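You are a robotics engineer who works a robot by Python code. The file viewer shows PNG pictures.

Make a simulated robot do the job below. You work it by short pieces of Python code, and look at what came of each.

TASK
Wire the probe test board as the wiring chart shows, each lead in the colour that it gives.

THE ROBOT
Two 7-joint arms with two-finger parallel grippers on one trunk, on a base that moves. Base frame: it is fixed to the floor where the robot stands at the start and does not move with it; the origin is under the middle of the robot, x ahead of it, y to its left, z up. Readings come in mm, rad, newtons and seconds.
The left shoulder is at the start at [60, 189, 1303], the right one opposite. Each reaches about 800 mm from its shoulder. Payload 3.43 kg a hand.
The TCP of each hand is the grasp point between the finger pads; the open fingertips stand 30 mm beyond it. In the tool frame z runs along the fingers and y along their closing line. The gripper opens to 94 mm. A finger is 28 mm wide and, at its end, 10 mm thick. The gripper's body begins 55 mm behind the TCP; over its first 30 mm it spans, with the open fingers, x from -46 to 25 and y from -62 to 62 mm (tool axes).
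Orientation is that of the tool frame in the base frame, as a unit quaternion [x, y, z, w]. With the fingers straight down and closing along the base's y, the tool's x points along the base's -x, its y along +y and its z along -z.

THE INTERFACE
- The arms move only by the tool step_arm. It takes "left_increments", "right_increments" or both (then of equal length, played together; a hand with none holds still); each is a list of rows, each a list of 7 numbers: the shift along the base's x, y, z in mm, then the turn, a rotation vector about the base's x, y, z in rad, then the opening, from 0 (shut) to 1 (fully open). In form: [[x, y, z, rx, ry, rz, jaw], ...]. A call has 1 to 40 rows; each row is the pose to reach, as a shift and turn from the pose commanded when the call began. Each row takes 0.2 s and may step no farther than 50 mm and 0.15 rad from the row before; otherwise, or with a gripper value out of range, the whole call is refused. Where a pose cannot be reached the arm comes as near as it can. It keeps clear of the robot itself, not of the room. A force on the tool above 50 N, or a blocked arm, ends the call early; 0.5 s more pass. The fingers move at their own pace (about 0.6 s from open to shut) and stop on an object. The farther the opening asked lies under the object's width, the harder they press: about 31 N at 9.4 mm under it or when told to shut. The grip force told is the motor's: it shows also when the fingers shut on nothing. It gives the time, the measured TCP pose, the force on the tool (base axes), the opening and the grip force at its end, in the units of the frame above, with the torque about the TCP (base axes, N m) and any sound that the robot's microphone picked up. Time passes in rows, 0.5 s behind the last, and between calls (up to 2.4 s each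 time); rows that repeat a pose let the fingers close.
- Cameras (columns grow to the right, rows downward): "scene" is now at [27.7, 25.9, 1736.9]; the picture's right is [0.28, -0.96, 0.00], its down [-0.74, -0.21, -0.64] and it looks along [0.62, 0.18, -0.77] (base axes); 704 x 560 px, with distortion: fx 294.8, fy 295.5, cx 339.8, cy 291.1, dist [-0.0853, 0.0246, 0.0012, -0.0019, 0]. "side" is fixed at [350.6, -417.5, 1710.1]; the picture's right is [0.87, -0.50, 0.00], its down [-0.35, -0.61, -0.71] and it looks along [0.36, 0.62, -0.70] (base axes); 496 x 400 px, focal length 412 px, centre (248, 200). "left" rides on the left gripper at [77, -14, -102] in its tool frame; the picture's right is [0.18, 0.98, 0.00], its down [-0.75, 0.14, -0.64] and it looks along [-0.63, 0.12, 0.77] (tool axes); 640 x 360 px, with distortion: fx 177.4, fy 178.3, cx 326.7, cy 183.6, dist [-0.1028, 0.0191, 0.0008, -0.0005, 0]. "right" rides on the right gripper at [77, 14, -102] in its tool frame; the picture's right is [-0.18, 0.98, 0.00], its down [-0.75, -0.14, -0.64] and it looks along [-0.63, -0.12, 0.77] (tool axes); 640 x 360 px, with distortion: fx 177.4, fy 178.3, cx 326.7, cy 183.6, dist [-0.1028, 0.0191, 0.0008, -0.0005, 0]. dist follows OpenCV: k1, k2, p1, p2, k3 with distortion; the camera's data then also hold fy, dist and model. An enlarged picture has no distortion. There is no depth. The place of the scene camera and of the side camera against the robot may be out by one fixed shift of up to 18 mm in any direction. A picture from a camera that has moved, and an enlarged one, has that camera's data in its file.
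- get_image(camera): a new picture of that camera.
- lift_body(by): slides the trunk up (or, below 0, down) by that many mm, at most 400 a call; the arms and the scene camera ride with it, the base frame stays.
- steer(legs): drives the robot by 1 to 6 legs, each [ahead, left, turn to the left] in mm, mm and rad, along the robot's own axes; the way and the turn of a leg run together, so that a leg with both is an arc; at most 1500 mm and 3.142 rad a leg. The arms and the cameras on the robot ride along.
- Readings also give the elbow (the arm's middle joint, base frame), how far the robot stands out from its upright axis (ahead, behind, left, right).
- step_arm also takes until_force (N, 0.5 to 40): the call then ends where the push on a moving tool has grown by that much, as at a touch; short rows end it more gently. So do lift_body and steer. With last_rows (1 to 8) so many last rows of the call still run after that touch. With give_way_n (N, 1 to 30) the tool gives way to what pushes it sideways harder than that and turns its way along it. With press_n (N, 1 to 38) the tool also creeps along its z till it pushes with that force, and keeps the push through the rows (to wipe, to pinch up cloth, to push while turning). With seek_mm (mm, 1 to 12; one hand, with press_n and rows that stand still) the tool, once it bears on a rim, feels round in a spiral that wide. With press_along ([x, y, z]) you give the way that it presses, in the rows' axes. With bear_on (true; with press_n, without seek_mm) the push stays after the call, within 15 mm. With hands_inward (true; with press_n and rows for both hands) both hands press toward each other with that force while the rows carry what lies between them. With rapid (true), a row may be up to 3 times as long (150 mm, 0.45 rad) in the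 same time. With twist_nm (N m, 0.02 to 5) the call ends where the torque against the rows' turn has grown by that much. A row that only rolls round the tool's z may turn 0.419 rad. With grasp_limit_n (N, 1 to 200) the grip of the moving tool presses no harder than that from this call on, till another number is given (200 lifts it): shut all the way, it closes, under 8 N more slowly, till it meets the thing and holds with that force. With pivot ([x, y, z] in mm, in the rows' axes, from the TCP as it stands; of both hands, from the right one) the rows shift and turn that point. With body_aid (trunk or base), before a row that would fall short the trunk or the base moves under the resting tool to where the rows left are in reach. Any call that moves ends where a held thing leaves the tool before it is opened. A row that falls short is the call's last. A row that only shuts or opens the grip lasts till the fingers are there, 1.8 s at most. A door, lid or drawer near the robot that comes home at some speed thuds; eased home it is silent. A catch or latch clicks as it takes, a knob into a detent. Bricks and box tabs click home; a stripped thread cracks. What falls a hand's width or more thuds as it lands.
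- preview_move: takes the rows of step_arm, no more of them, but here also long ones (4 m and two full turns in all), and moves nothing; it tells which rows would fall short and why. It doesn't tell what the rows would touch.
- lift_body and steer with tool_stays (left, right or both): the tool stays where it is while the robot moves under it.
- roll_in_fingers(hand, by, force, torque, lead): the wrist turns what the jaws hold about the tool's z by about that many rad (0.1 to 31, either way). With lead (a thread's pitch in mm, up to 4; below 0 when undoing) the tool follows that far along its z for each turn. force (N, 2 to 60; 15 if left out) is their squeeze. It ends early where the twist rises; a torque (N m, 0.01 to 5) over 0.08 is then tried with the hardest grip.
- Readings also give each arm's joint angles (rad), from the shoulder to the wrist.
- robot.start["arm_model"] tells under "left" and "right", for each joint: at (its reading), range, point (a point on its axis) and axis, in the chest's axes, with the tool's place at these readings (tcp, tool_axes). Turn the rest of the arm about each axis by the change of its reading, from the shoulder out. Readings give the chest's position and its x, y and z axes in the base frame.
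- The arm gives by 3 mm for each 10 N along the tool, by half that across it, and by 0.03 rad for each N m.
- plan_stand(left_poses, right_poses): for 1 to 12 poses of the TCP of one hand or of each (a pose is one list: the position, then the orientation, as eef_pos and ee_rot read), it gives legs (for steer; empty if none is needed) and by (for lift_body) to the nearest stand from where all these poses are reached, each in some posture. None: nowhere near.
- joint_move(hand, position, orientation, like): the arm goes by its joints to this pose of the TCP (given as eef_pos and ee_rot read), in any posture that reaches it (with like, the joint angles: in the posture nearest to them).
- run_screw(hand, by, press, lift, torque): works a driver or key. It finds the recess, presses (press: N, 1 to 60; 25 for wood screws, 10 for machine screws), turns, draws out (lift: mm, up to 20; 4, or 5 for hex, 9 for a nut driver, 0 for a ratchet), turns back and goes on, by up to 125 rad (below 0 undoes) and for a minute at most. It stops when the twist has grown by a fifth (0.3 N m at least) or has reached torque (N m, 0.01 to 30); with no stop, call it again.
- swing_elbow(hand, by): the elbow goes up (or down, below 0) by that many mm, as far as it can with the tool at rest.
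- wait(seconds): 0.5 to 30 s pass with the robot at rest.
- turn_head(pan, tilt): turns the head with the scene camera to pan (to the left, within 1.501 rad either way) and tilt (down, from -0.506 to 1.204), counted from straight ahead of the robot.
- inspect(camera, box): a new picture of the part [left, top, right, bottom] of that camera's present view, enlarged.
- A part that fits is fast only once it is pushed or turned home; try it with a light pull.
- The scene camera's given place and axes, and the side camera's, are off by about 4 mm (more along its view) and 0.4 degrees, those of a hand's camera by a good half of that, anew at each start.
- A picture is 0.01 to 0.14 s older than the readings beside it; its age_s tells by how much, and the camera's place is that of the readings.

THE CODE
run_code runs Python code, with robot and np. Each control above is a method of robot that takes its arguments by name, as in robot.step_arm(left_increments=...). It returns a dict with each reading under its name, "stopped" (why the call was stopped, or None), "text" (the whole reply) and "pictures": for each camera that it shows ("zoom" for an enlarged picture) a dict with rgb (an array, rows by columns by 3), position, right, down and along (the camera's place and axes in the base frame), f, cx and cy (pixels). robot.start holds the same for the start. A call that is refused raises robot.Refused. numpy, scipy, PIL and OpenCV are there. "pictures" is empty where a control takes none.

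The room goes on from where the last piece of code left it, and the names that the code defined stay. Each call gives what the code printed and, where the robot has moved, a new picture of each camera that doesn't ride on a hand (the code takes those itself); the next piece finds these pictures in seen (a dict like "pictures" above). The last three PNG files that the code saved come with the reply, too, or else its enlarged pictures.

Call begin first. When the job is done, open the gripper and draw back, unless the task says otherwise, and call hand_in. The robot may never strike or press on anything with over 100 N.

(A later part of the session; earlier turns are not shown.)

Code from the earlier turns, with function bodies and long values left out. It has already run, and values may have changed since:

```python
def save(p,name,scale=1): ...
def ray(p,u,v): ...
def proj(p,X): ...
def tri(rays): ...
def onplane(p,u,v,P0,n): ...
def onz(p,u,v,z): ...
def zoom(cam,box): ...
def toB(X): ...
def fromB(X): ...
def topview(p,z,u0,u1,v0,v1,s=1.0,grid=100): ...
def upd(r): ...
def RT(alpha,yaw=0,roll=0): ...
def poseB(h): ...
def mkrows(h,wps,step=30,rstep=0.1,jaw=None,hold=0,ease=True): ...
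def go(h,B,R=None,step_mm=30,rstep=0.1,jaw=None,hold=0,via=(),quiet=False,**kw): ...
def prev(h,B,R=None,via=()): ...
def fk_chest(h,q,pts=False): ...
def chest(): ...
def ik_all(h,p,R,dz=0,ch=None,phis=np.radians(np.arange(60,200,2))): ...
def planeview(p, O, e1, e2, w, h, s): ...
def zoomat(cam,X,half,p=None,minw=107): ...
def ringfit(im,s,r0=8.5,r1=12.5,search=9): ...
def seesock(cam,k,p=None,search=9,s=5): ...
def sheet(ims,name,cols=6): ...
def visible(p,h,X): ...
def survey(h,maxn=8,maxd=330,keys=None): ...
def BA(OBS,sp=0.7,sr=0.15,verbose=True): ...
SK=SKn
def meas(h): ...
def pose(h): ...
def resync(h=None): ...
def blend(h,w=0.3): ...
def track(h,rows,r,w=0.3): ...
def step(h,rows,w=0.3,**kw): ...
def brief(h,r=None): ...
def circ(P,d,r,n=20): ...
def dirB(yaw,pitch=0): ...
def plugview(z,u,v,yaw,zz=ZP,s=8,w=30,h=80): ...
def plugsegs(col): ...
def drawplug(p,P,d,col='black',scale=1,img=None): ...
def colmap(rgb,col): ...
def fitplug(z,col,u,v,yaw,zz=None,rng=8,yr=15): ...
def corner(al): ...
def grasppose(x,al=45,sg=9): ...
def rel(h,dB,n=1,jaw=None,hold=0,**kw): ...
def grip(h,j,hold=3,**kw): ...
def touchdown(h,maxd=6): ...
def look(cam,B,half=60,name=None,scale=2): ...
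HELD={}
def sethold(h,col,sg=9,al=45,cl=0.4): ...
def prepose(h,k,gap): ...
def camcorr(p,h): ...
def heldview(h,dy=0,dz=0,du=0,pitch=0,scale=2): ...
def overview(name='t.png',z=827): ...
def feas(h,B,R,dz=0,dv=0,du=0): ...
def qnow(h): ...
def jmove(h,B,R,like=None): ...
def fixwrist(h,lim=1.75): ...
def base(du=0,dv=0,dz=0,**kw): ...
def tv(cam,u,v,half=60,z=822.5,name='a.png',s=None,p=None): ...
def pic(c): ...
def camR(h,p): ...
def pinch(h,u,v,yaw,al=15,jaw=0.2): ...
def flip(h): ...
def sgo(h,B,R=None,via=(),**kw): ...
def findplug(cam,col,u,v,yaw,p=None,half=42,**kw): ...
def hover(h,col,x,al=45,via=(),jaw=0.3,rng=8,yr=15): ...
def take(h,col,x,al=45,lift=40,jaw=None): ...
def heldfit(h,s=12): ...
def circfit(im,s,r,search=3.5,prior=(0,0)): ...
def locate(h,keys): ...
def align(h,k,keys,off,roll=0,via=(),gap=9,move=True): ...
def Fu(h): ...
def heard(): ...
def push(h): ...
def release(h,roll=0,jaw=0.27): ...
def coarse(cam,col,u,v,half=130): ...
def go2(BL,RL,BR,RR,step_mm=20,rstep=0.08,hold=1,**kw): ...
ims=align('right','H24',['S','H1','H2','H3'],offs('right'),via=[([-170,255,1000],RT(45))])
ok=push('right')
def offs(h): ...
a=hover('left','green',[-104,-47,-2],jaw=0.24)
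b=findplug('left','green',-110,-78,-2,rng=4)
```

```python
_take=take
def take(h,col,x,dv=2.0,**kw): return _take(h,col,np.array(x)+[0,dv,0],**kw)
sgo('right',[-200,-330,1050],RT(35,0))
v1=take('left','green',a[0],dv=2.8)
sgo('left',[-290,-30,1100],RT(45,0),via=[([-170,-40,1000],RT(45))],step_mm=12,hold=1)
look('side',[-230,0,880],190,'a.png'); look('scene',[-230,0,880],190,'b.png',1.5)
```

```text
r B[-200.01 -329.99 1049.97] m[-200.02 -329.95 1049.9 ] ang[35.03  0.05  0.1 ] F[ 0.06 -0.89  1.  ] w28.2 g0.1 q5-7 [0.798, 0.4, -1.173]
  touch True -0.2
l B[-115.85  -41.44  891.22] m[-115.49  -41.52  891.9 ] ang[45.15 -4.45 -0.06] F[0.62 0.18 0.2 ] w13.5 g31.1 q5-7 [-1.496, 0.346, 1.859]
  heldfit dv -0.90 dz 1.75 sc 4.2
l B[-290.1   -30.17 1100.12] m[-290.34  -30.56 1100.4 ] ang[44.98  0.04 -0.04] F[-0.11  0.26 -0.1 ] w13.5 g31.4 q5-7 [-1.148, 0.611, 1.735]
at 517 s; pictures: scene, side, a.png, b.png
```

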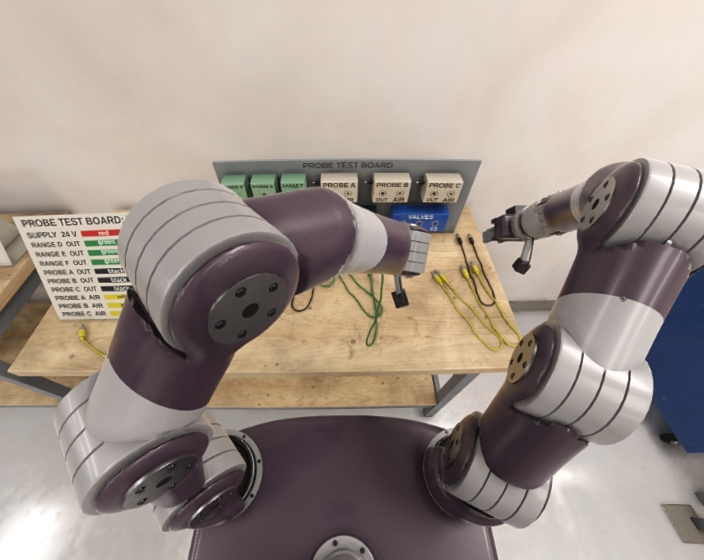

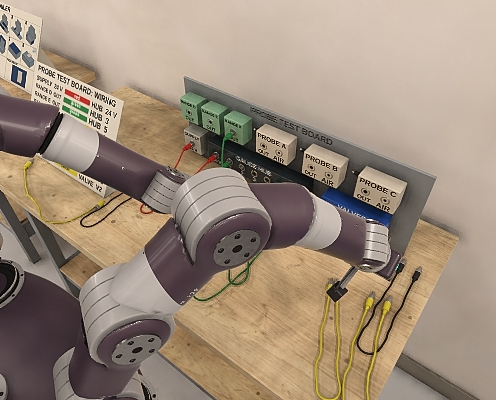

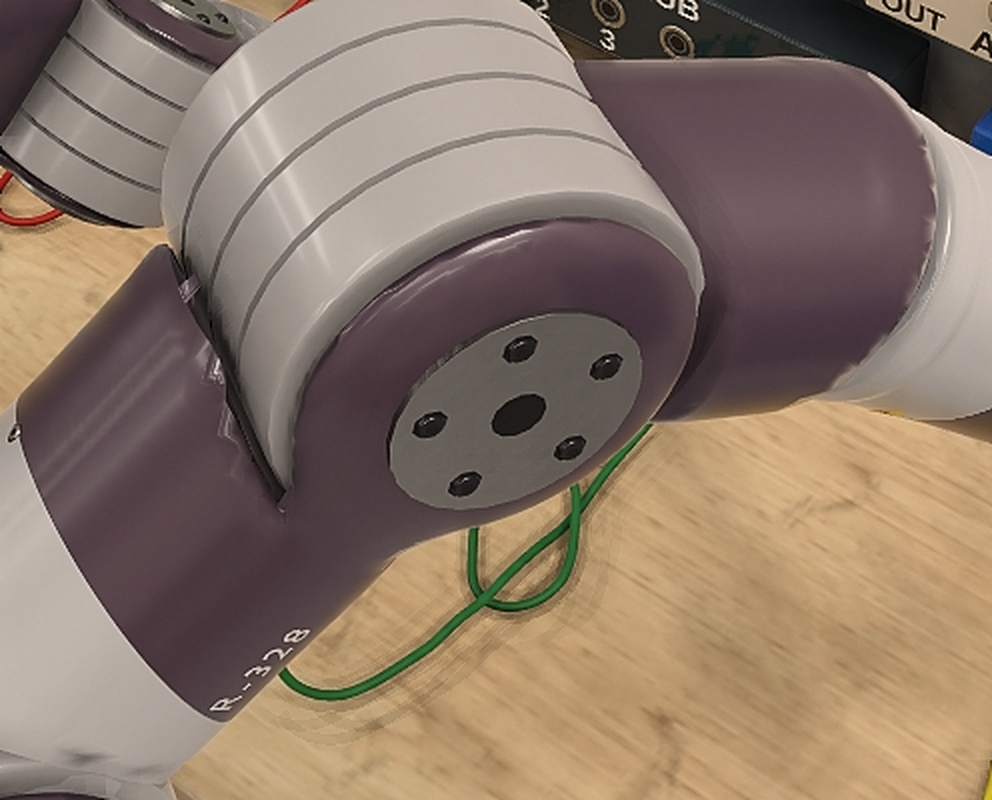

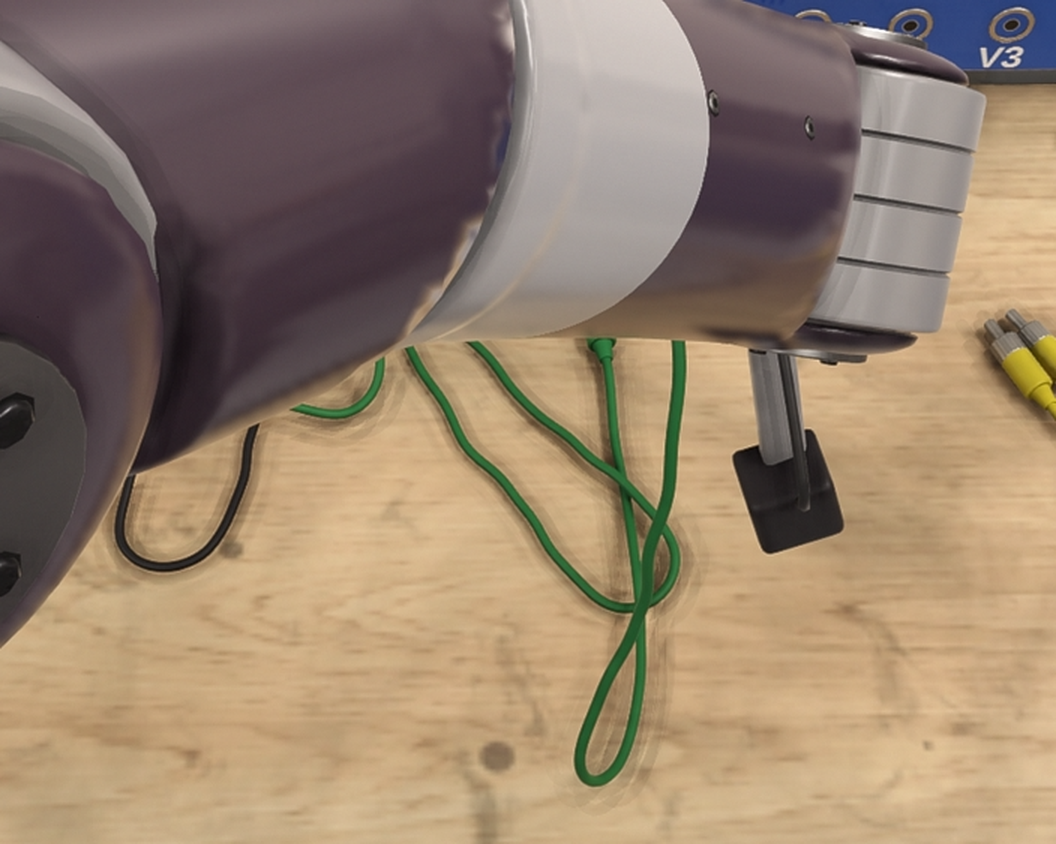

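```python
base(dz=130)
sgo('right',[-250,-260,1060],RT(25,70),jaw=1)
sgo('left',[-350,-30,1230],RT(45,0),step_mm=10,hold=2)
look('right',[-230,-30,860],150,'a.png')
```

```text
lift None
base [-744.08   54.05 1253.4 ] 0.389
l B[-289.55  -30.99 1230.8 ] m[-289.55  -30.99 1230.8 ] ang[44.94  0.12 -0.14] F[-0.    0.07 -0.19] w13.5 g31.4 q5-7 [-1.159, 0.607, 1.749]
r B[-199.58 -330.46 1180.3 ] m[-199.58 -330.46 1180.3 ] ang[35.22  0.21  0.41] F[-0.05  0.26  0.02] w28.2 g0.1 q5-7 [0.792, 0.4, -1.166]
r B[-250.07 -259.6  1060.06] m[-250.22 -258.66 1060.2 ] ang[25.02 70.08 -0.01] F[-0.48 -0.12 -0.2 ] w93.5 g0.1 q5-7 [0.593, 0.85, -2.133]
l B[-349.99  -29.82 1230.15] m[-349.96  -29.41 1230.5 ] ang[44.94  0.03 -0.03] F[-0.1  -0.01 -0.26] w13.5 g31.4 q5-7 [-1.18, 0.679, 1.885]
at 526 s; pictures: scene, side, a.png
```

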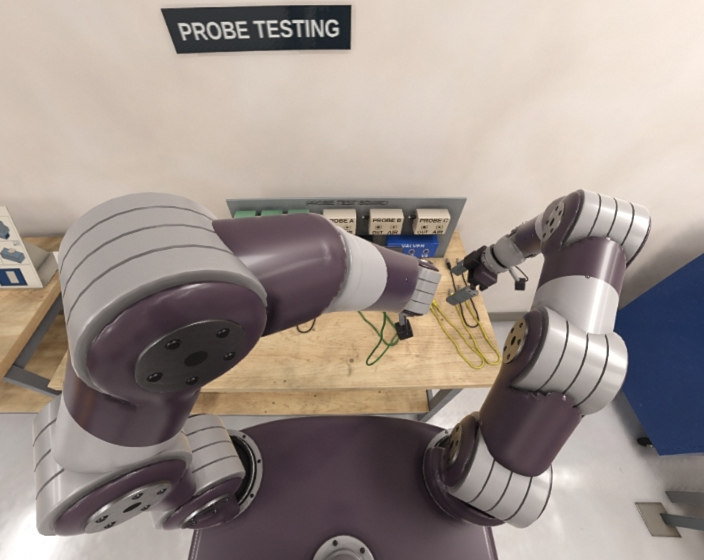

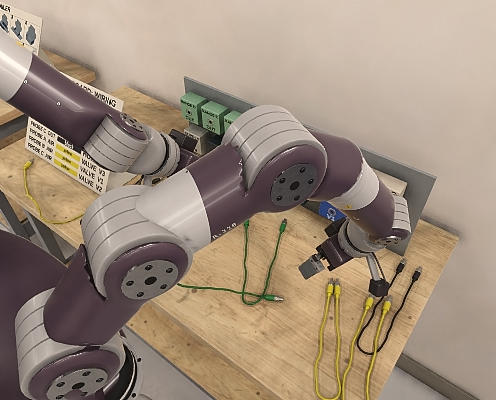

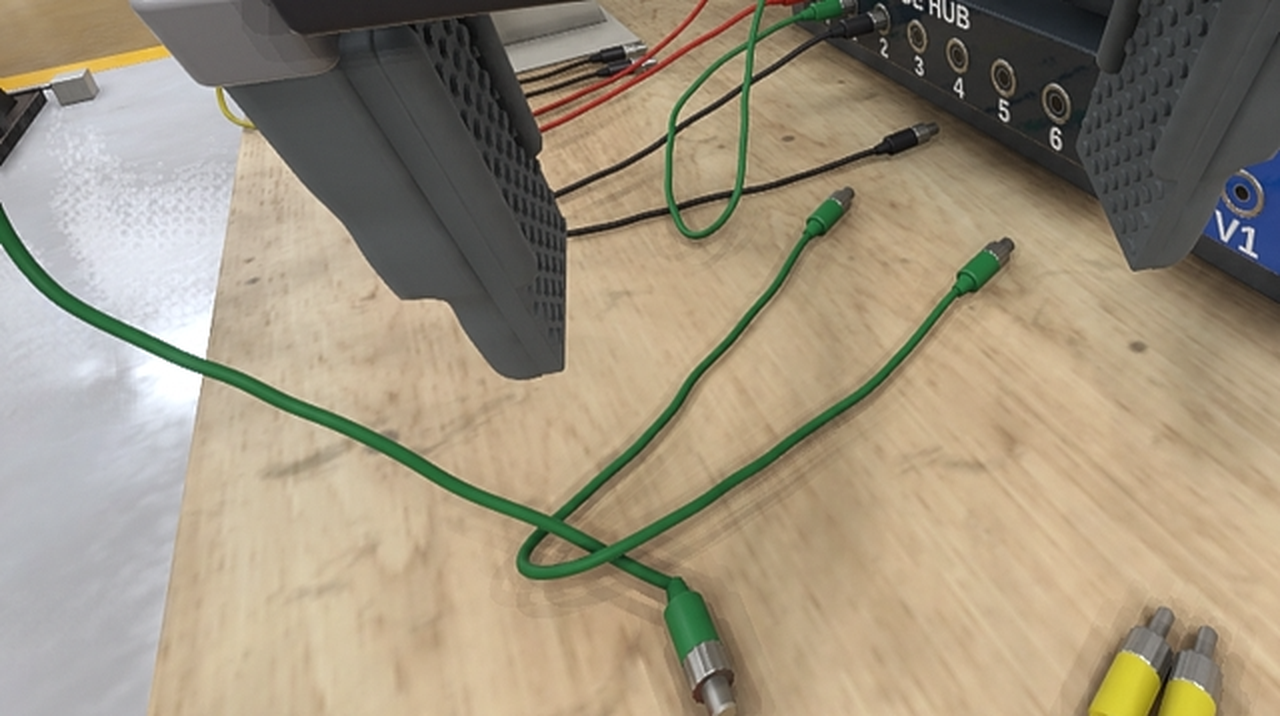

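```python
sgo('left',[-350,-40,1310],RT(45,0),step_mm=6,hold=3)
look('right',[-250,-50,860],130,'a.png')
```

```text
l B[-350.29  -39.59 1309.85] m[-350.97  -38.63 1309.5 ] ang[44.99  0.   -0.03] F[-0.05 -0.05 -0.35] w13.5 g30.9 q5-7 [-0.93, 0.824, 1.559]
at 532 s; pictures: scene, side, a.png
```

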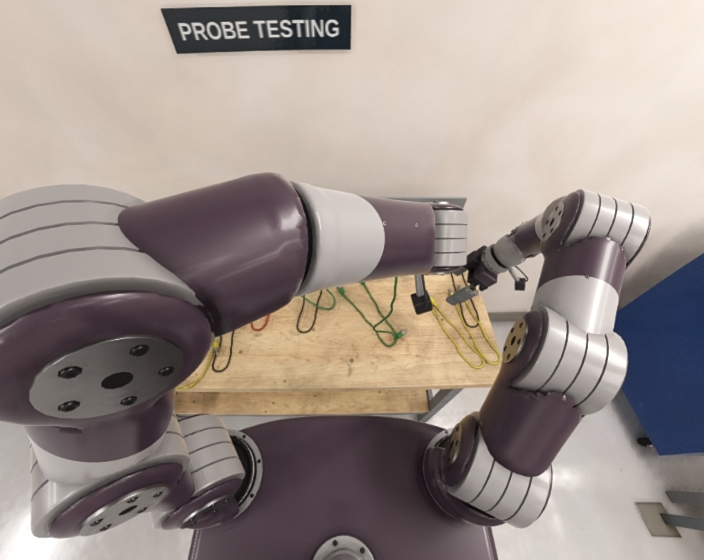

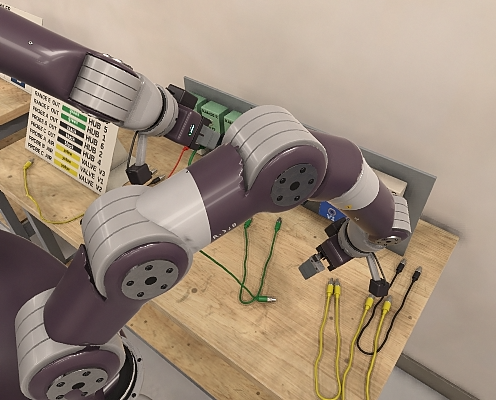

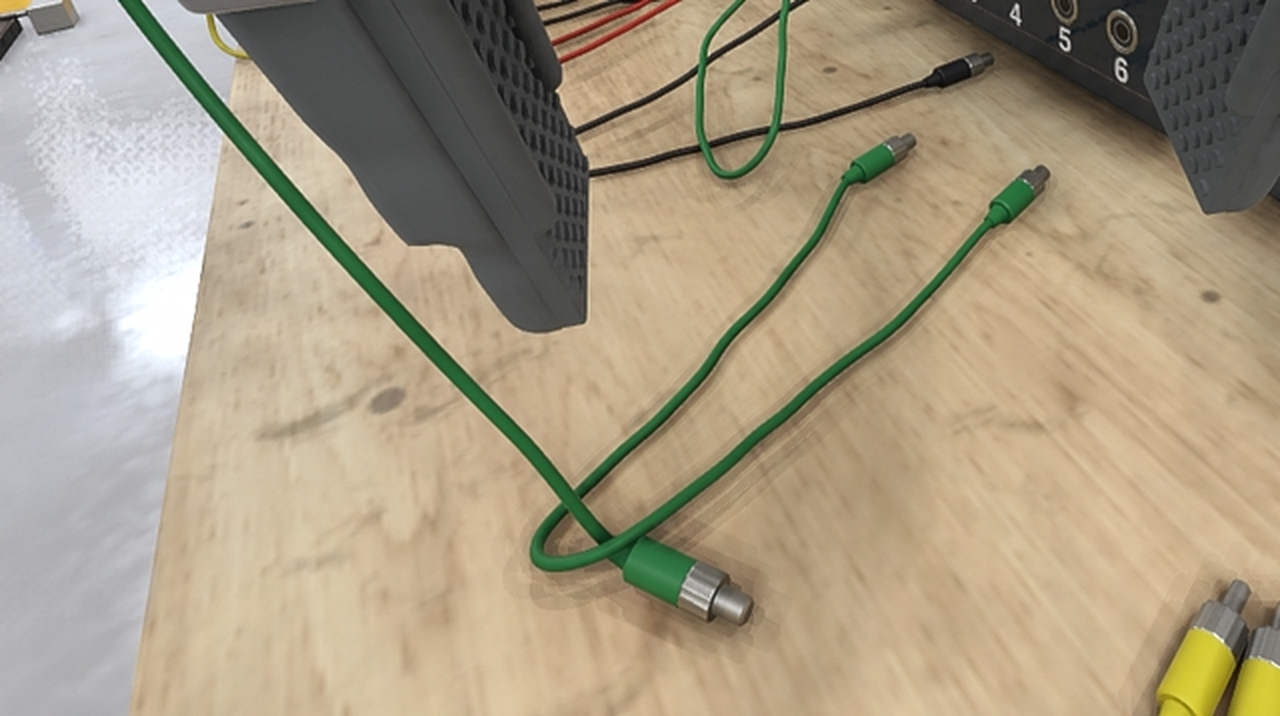

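```python
r=upd(robot.lift_body(by=75,tool_stays='right')); upd(robot.wait(seconds=2)); resync(); brief('left'); brief('right')
look('right',[-260,-60,870],130,'a.png')
```

```text
l B[-350.12  -38.66 1384.9 ] m[-350.12  -38.66 1384.9 ] ang[44.84 -0.41  0.11] F[ 0.02  0.07 -0.41] w13.5 g31.4 q5-7 [-0.929, 0.82, 1.548]
r B[-250.26 -260.05 1058.9 ] m[-250.26 -260.05 1058.9 ] ang[25.16 70.1  -0.09] F[-0.04 -0.    0.12] w93.5 g0.0 q5-7 [0.67, 0.744, -2.239]
at 536 s; pictures: scene, side, a.png
```

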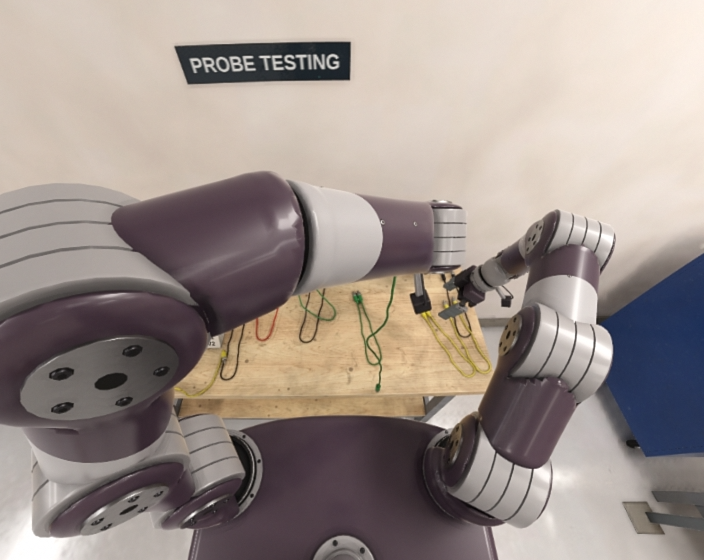

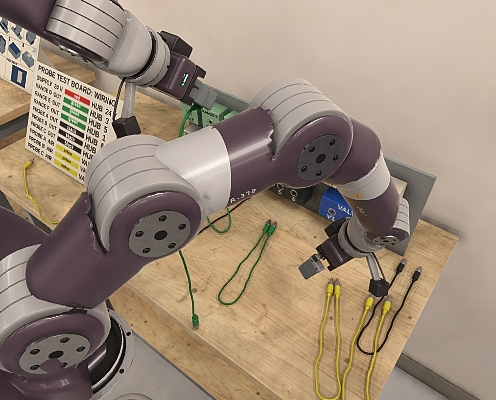

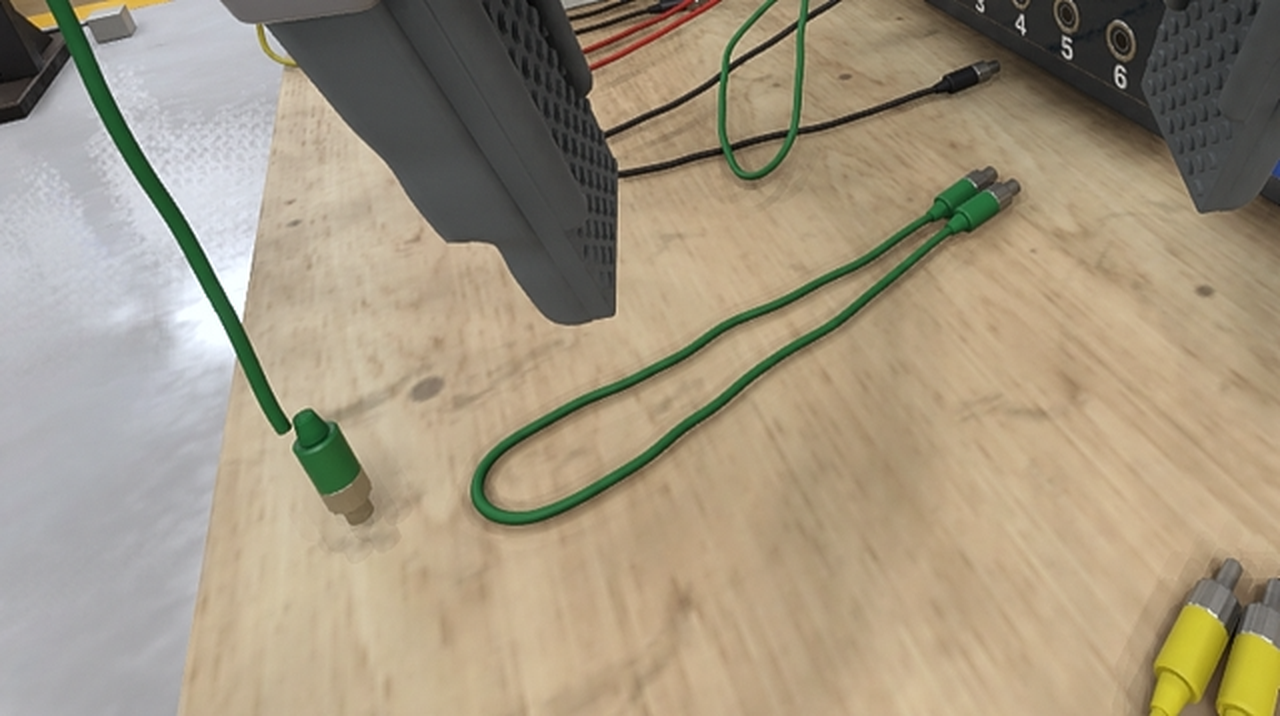

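```python
upd(robot.wait(seconds=5))
sgo('left',[-335,230,1305],RT(45,0),via=[([-335,0,1375],RT(45)),([-335,90,1340],RT(45))],step_mm=12,hold=2)
look('side',[-330,60,880],190,'a.png'); look('right',[-300,60,860],130,'b.png')
```

```text
l B[-335.34  230.17 1305.12] m[-336.15  230.55 1305.4 ] ang[45.08  0.14  0.01] F[-0.12  0.46 -0.61] w13.5 g31.3 q5-7 [-2.618, 0.119, 2.681]
at 551 s; pictures: scene, side, a.png, b.png
```

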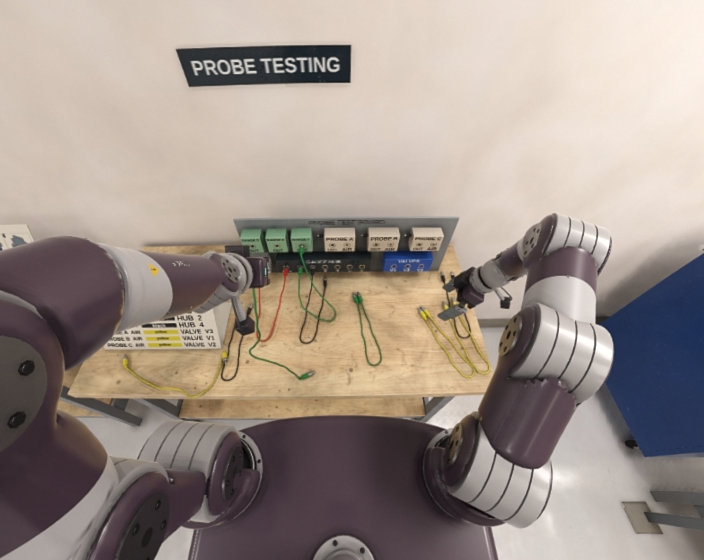

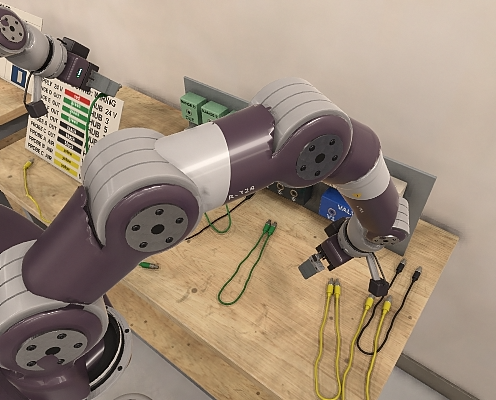

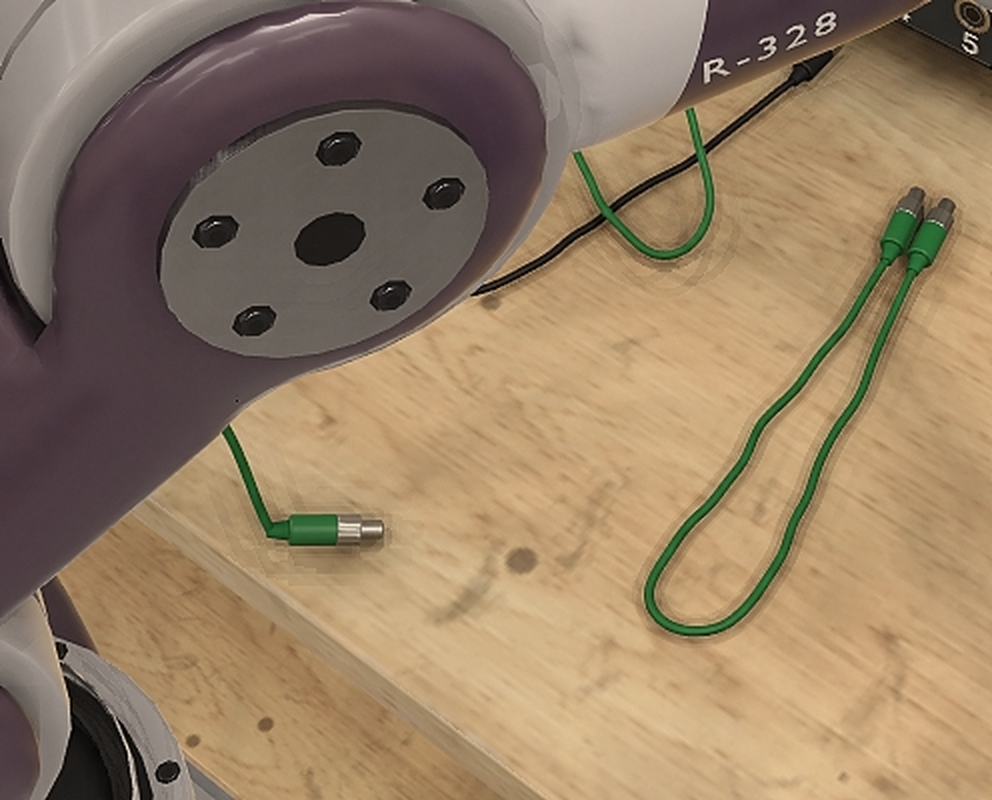

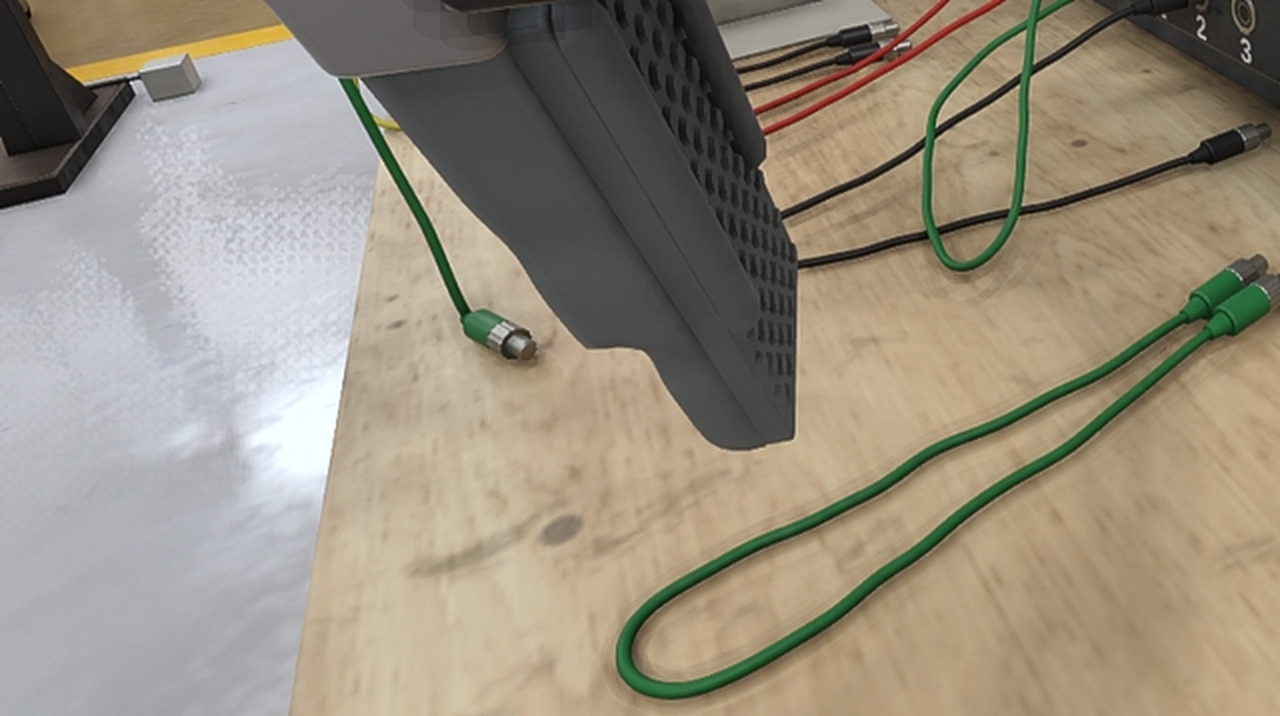

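```python
sgo('right',[-250,-230,1250],RT(35,0),jaw=0.3)
sgo('left',[-190,290,1270],RT(45,0),step_mm=12)
r=upd(robot.steer(legs=[[0,130,0]],tool_stays='left')); print(r['stopped']); resync()
sgo('left',[-130,345,1250],RT(45,0),step_mm=12)
base(dz=-160)
overview()
```

```text
r B[-250.   -229.6  1250.33] m[-250.   -228.65 1251.1 ] ang[35.   -0.15  0.02] F[0.48 0.12 0.  ] w28.5 g0.2 q5-7 [1.141, 0.178, -1.368]
Traceback (most recent call last):
  File "code78", line 3, in <module>
    sgo('left',[-190,290,1270],RT(45,0),step_mm=12)
    ~~~^^^^^^^^^^^^^^^^^^^^^^^^^^^^^^^^^^^^^^^^^^^^
  File "code56", line 11, in sgo
    flip(h); t=prev(h,B,R,via)
    ~~~~^^^
  File "code56", line 5, in flip
    jmove(h,toB(pose(h)[0]),pose(h)[1],q2)
    ~~~~~^^^^^^^^^^^^^^^^^^^^^^^^^^^^^^^^^
  File "code32", line 6, in jmove
    r=upd(robot.joint_move(hand=h,position=[float(x) for x in fromB(B)],orientation=[float(x) for x in Rot.from_matrix(R).as_quat()],**kw))
          ~~~~~~~~~~~~~~~~^^^^^^^^^^^^^^^^^^^^^^^^^^^^^^^^^^^^^^^^^^^^^^^^^^^^^^^^^^^^^^^^^^^^^^^^^^^^^^^^^^^^^^^^^^^^^^^^^^^^^^^^^^^^^^^^
Refused: it found no way there; nothing moved
at 555 s; pictures: scene, side
```

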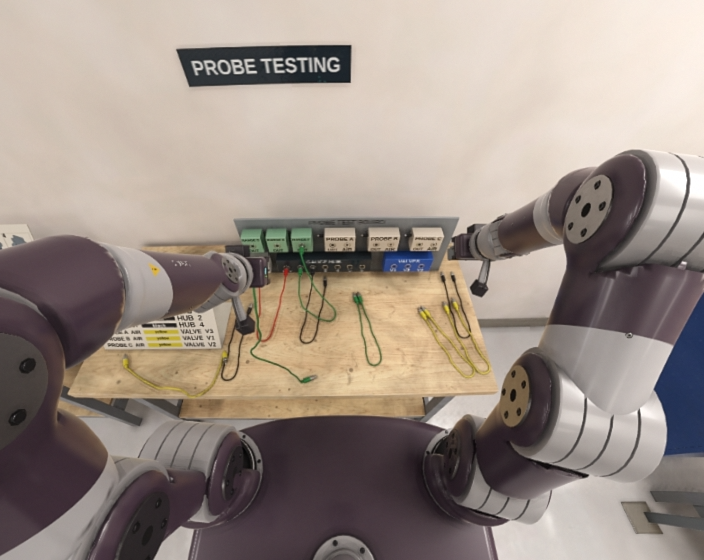

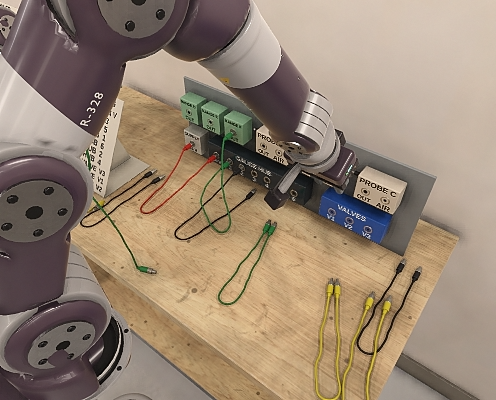

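```python
print(qnow('left'))
sgo('left',[-190,215,1265],RT(45,0),via=[([-290,205,1300],RT(45))],step_mm=12)
print(qnow('left'))
look('side',[-330,160,880],190,'a.png')
```

```text
[-0.07 -0.33  0.45  2.33 -2.63  0.12  2.7 ]
l B[-189.84  214.88 1265.  ] m[-189.46  214.6  1265.  ] ang[45.03 -0.02  0.01] F[0.8 0.1 0.3] w13.5 g31.5 q5-7 [-2.452, 0.094, 2.513]
[-0.08  0.13  0.51  1.78 -2.45  0.09  2.51]
at 559 s; pictures: scene, side, a.png
```

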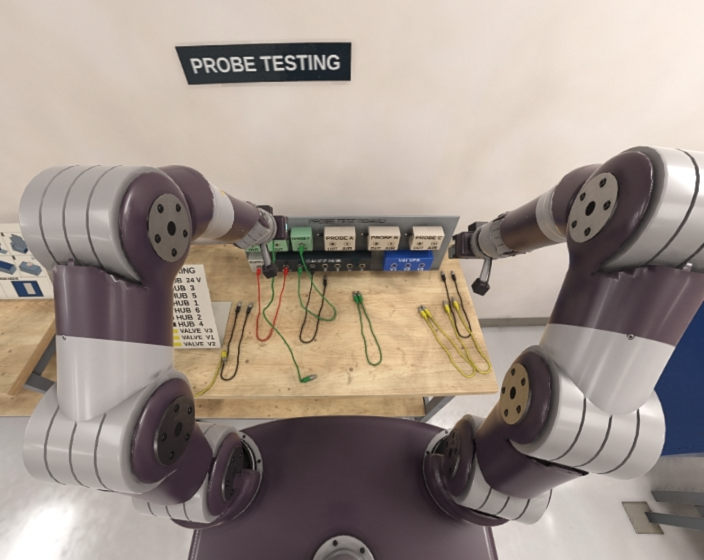

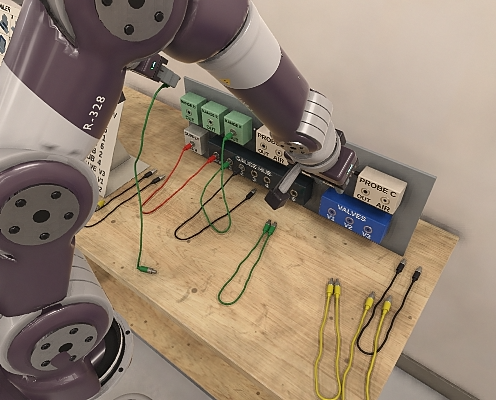

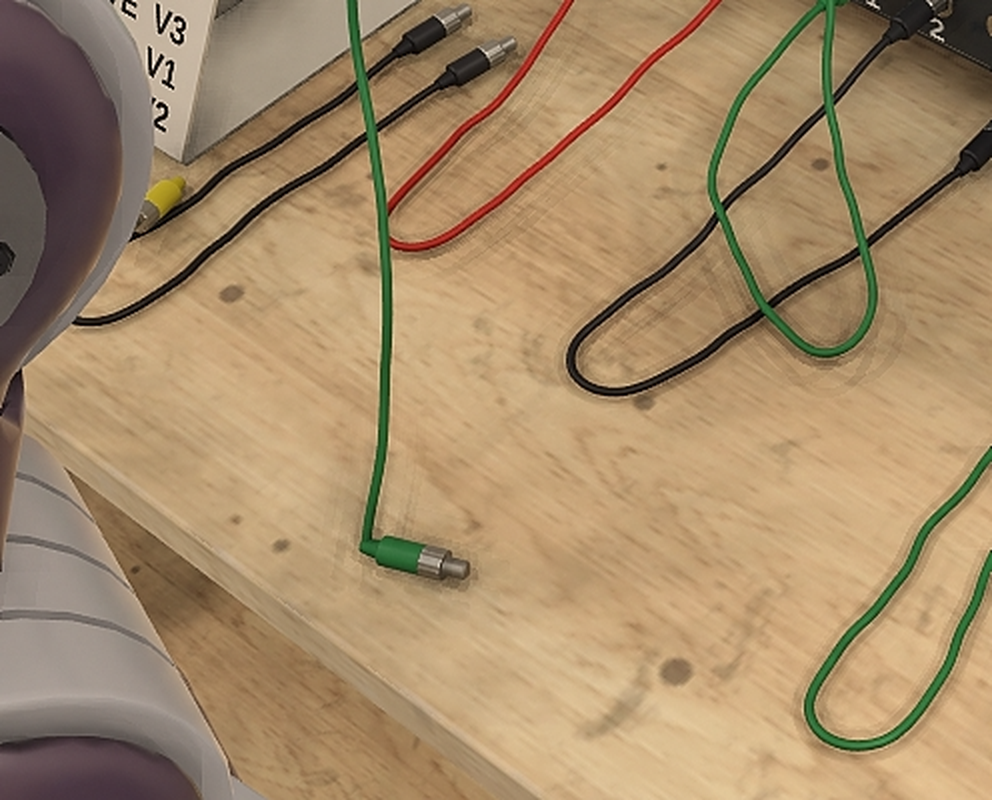

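```python
r=upd(robot.lift_body(by=-140,tool_stays='left')); print(r['stopped'],qnow('left')); resync()
r=upd(robot.steer(legs=[[0,150,0]],tool_stays='left')); print(r['stopped'],qnow('left')); upd(robot.wait(seconds=1)); resync(); brief('left'); brief('right')
sgo('left',[-110,350,1120],RT(45,0),via=[([-140,320,1220],RT(45))],step_mm=10,hold=2)
look('side',[-300,200,880],190,'a.png'); look('scene',[-300,200,880],190,'b.png',1.5)
```

```text
None [-0.08  0.18  0.34  1.87 -2.04  0.07  2.1 ]
None [-0.47  0.47 -0.01  1.89 -1.39  0.34  1.73]
l B[-190.16  214.46 1265.9 ] m[-190.16  214.46 1265.9 ] ang[45.08 -0.05  0.03] F[-0.16 -0.29 -0.27] w13.5 g31.0 q5-7 [-1.391, 0.34, 1.731]
r B[-249.07  -78.76 1219.1 ] m[-249.07  -78.76 1219.1 ] ang[34.79 -0.25  0.15] F[-0.16  0.18  0.09] w28.5 g0.0 q5-7 [1.117, 0.183, -1.349]
l B[-109.91  349.73 1120.03] m[-109.7  349.1 1120.1] ang[45.08  0.    0.03] F[-0.12  0.56 -0.52] w13.5 g30.8 q5-7 [-2.452, 0.117, 2.531]
at 570 s; pictures: scene, side, a.png, b.png
```

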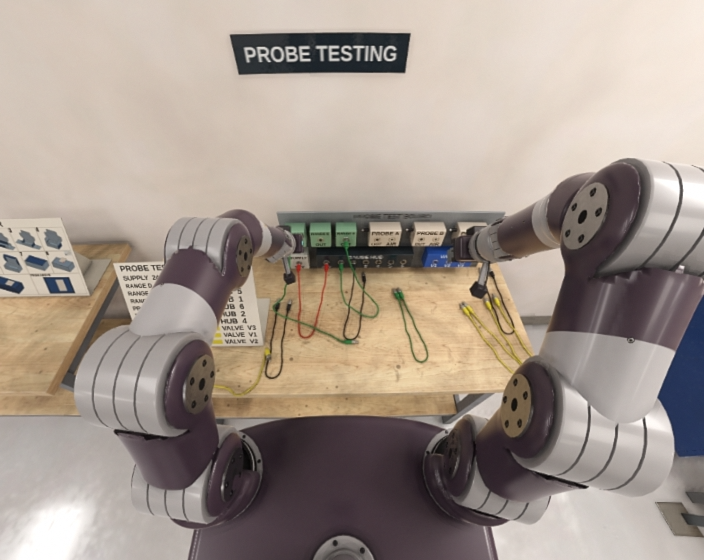

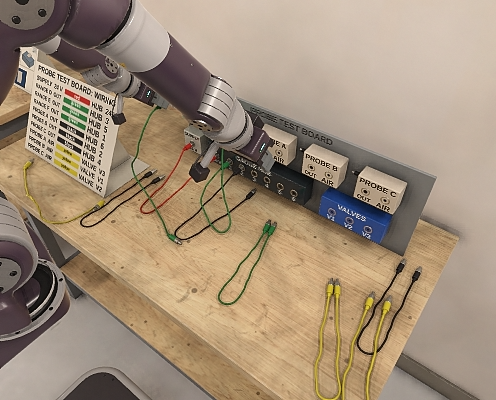

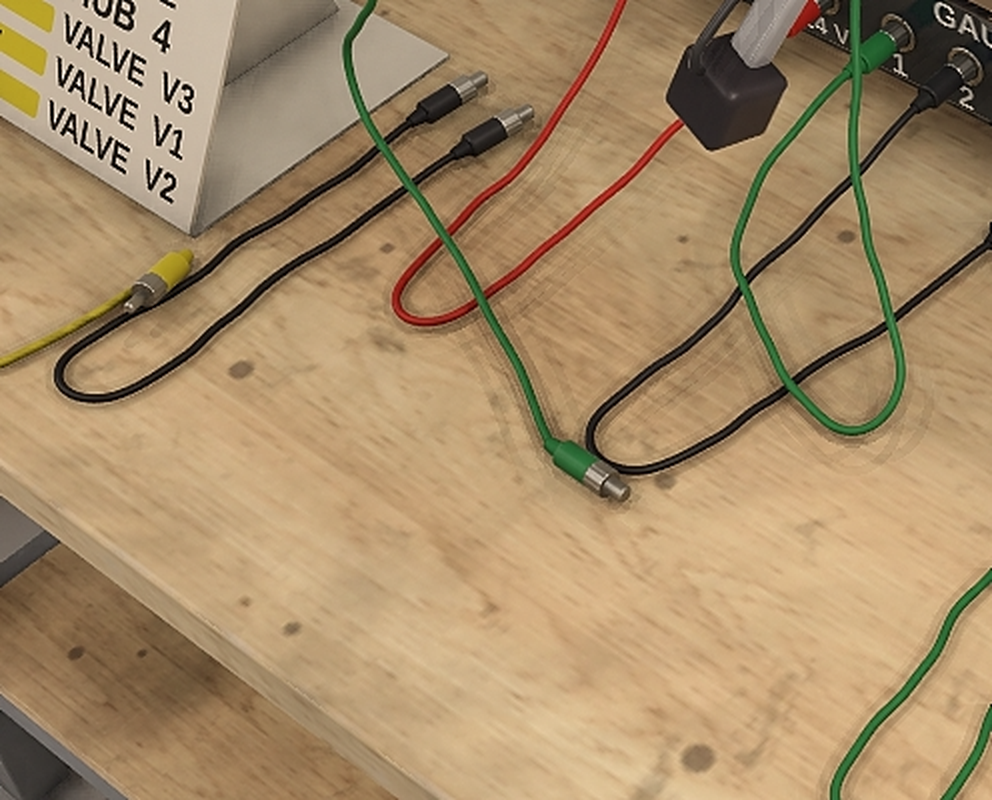

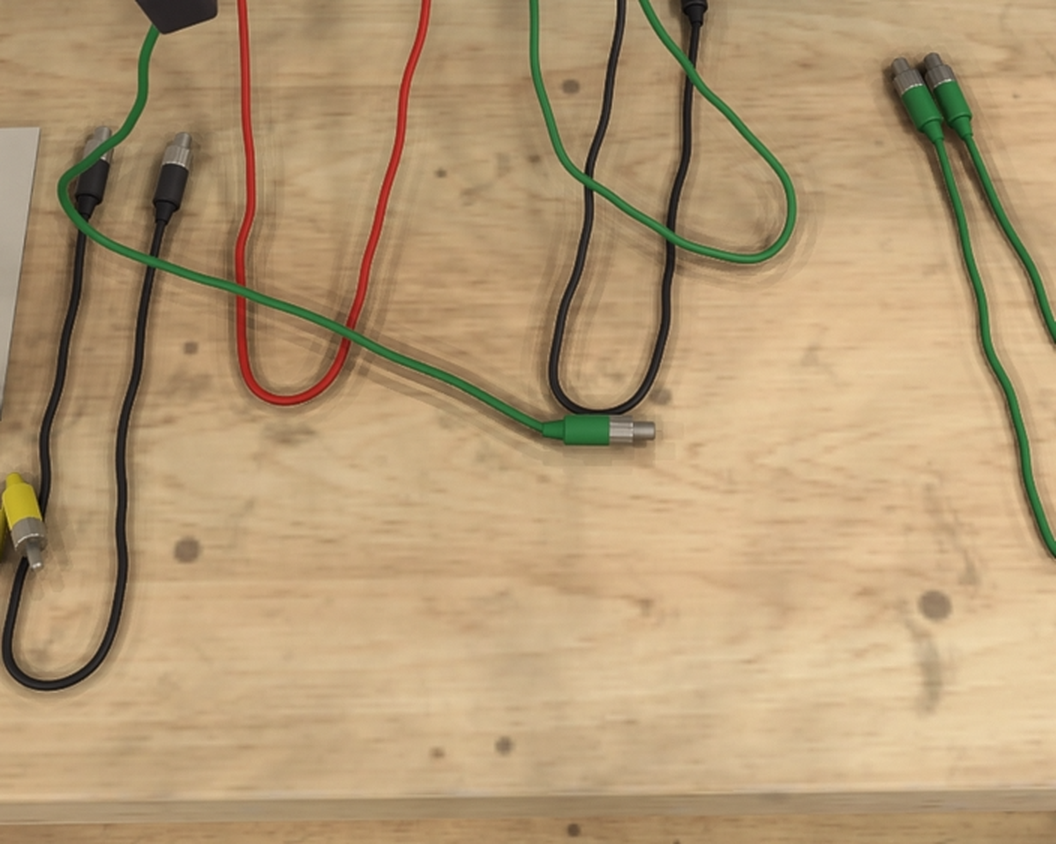

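```python
print(chest()[0])
r=upd(robot.lift_body(by=-float(chest()[0][2]-1150),tool_stays='left')); print(r['stopped'],qnow('left'),chest()[0]); upd(robot.wait(seconds=1)); resync(); brief('left'); brief('right')
v=heldfit('left')[1]
ims=align('left','D',['E','F','S','H24'],offs('left')); sheet(ims+[v],'s.png')
ok=push('left'); print(ok)
look('left',SK['D']-[20,0,0],35,'a.png')
```

```text
[ 102.   176.1 1305.9]
None [-0.1   0.42  0.65  1.34 -2.21  0.09  2.29] [ 103.   176.8 1253.2]
l B[-110.7   349.84 1120.  ] m[-110.7   349.84 1120.  ] ang[45.23 -0.04  0.  ] F[-0.08 -0.22 -0.24] w13.5 g30.8 q5-7 [-2.211, 0.093, 2.288]
r B[-249.84  -78.01 1152.5 ] m[-249.84  -78.01 1152.5 ] ang[34.74 -0.31  0.05] F[-0.2  -0.06 -0.09] w28.5 g0.1 q5-7 [1.148, 0.182, -1.379]
  heldfit dv -0.90 dz 2.05 sc 4.7
l B[ -50.44  353.76 1043.36] m[ -49.99  353.66 1043.6 ] ang[44.99 -0.01  0.02] F[ 0.4  -0.16 -0.21] w13.5 g30.9 q5-7 [-2.157, 0.072, 2.217]
  locate [ -49.88  353.12 1043.49] est [ -50.44  353.76 1043.36] {'E': 0.03, 'F': 0.21, 'S': 0.2, 'H24': 0.1}
  err [-0.79  0.66 -0.32] ang [-0.08  0.11  0.02]
  locate [ -49.77  353.16 1043.14] est [ -50.27  354.21 1043.12] {'E': 0.06, 'F': 0.22, 'S': 0.29, 'H24': 0.15}
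  err [-0.89  0.63  0.07] ang [-0.08  0.06  0.02]
  locate [ -49.97  353.94 1043.38] est [ -50.21  354.66 1043.38] {'E': 0.11, 'F': 0.12, 'S': 0.13, 'H24': 0.09}
  err [-0.68 -0.1  -0.18] ang [-0.02  0.07  0.05]
  in 1.5 [-1.68 -0.06  1.17] []
  in 3.5 [-2.52 -0.41 -0.24] []
  in 6.0 [-5.01 -0.37  0.38] []
  in 8.5 [-6.66 -0.74  0.37] []
  in 11.0 [-10.04  -0.98   0.88] []
  in 13.5 [-9.09 -0.62  1.12] ['heard: snap']
  in 16.0 [-10.83  -0.95   1.19] []
  ! left off by [-6.64  0.14  0.32] [-0.03  0.54  0.04]
  in 18.5 [-16.49  -0.5    1.05] []
  ! left off by [ 7.04 -0.05 -0.2 ] [ 0.05 -0.53 -0.05]
  relaxed [-3.09 -0.56 -0.2 ]
  pull [ 1.38 -0.88 -0.92] []
  locate [ -30.14  354.   1043.23] est [ -30.26  354.78 1043.4 ] {'E': 0.04, 'F': 0.04, 'S': 0.05, 'H24': 0.11}
  seated offset [-0.53 -1.08  1.26] heldfit [ 0.   -0.9   2.05] snap True
True
at 594 s; pictures: scene, side, s.png, a.png
```

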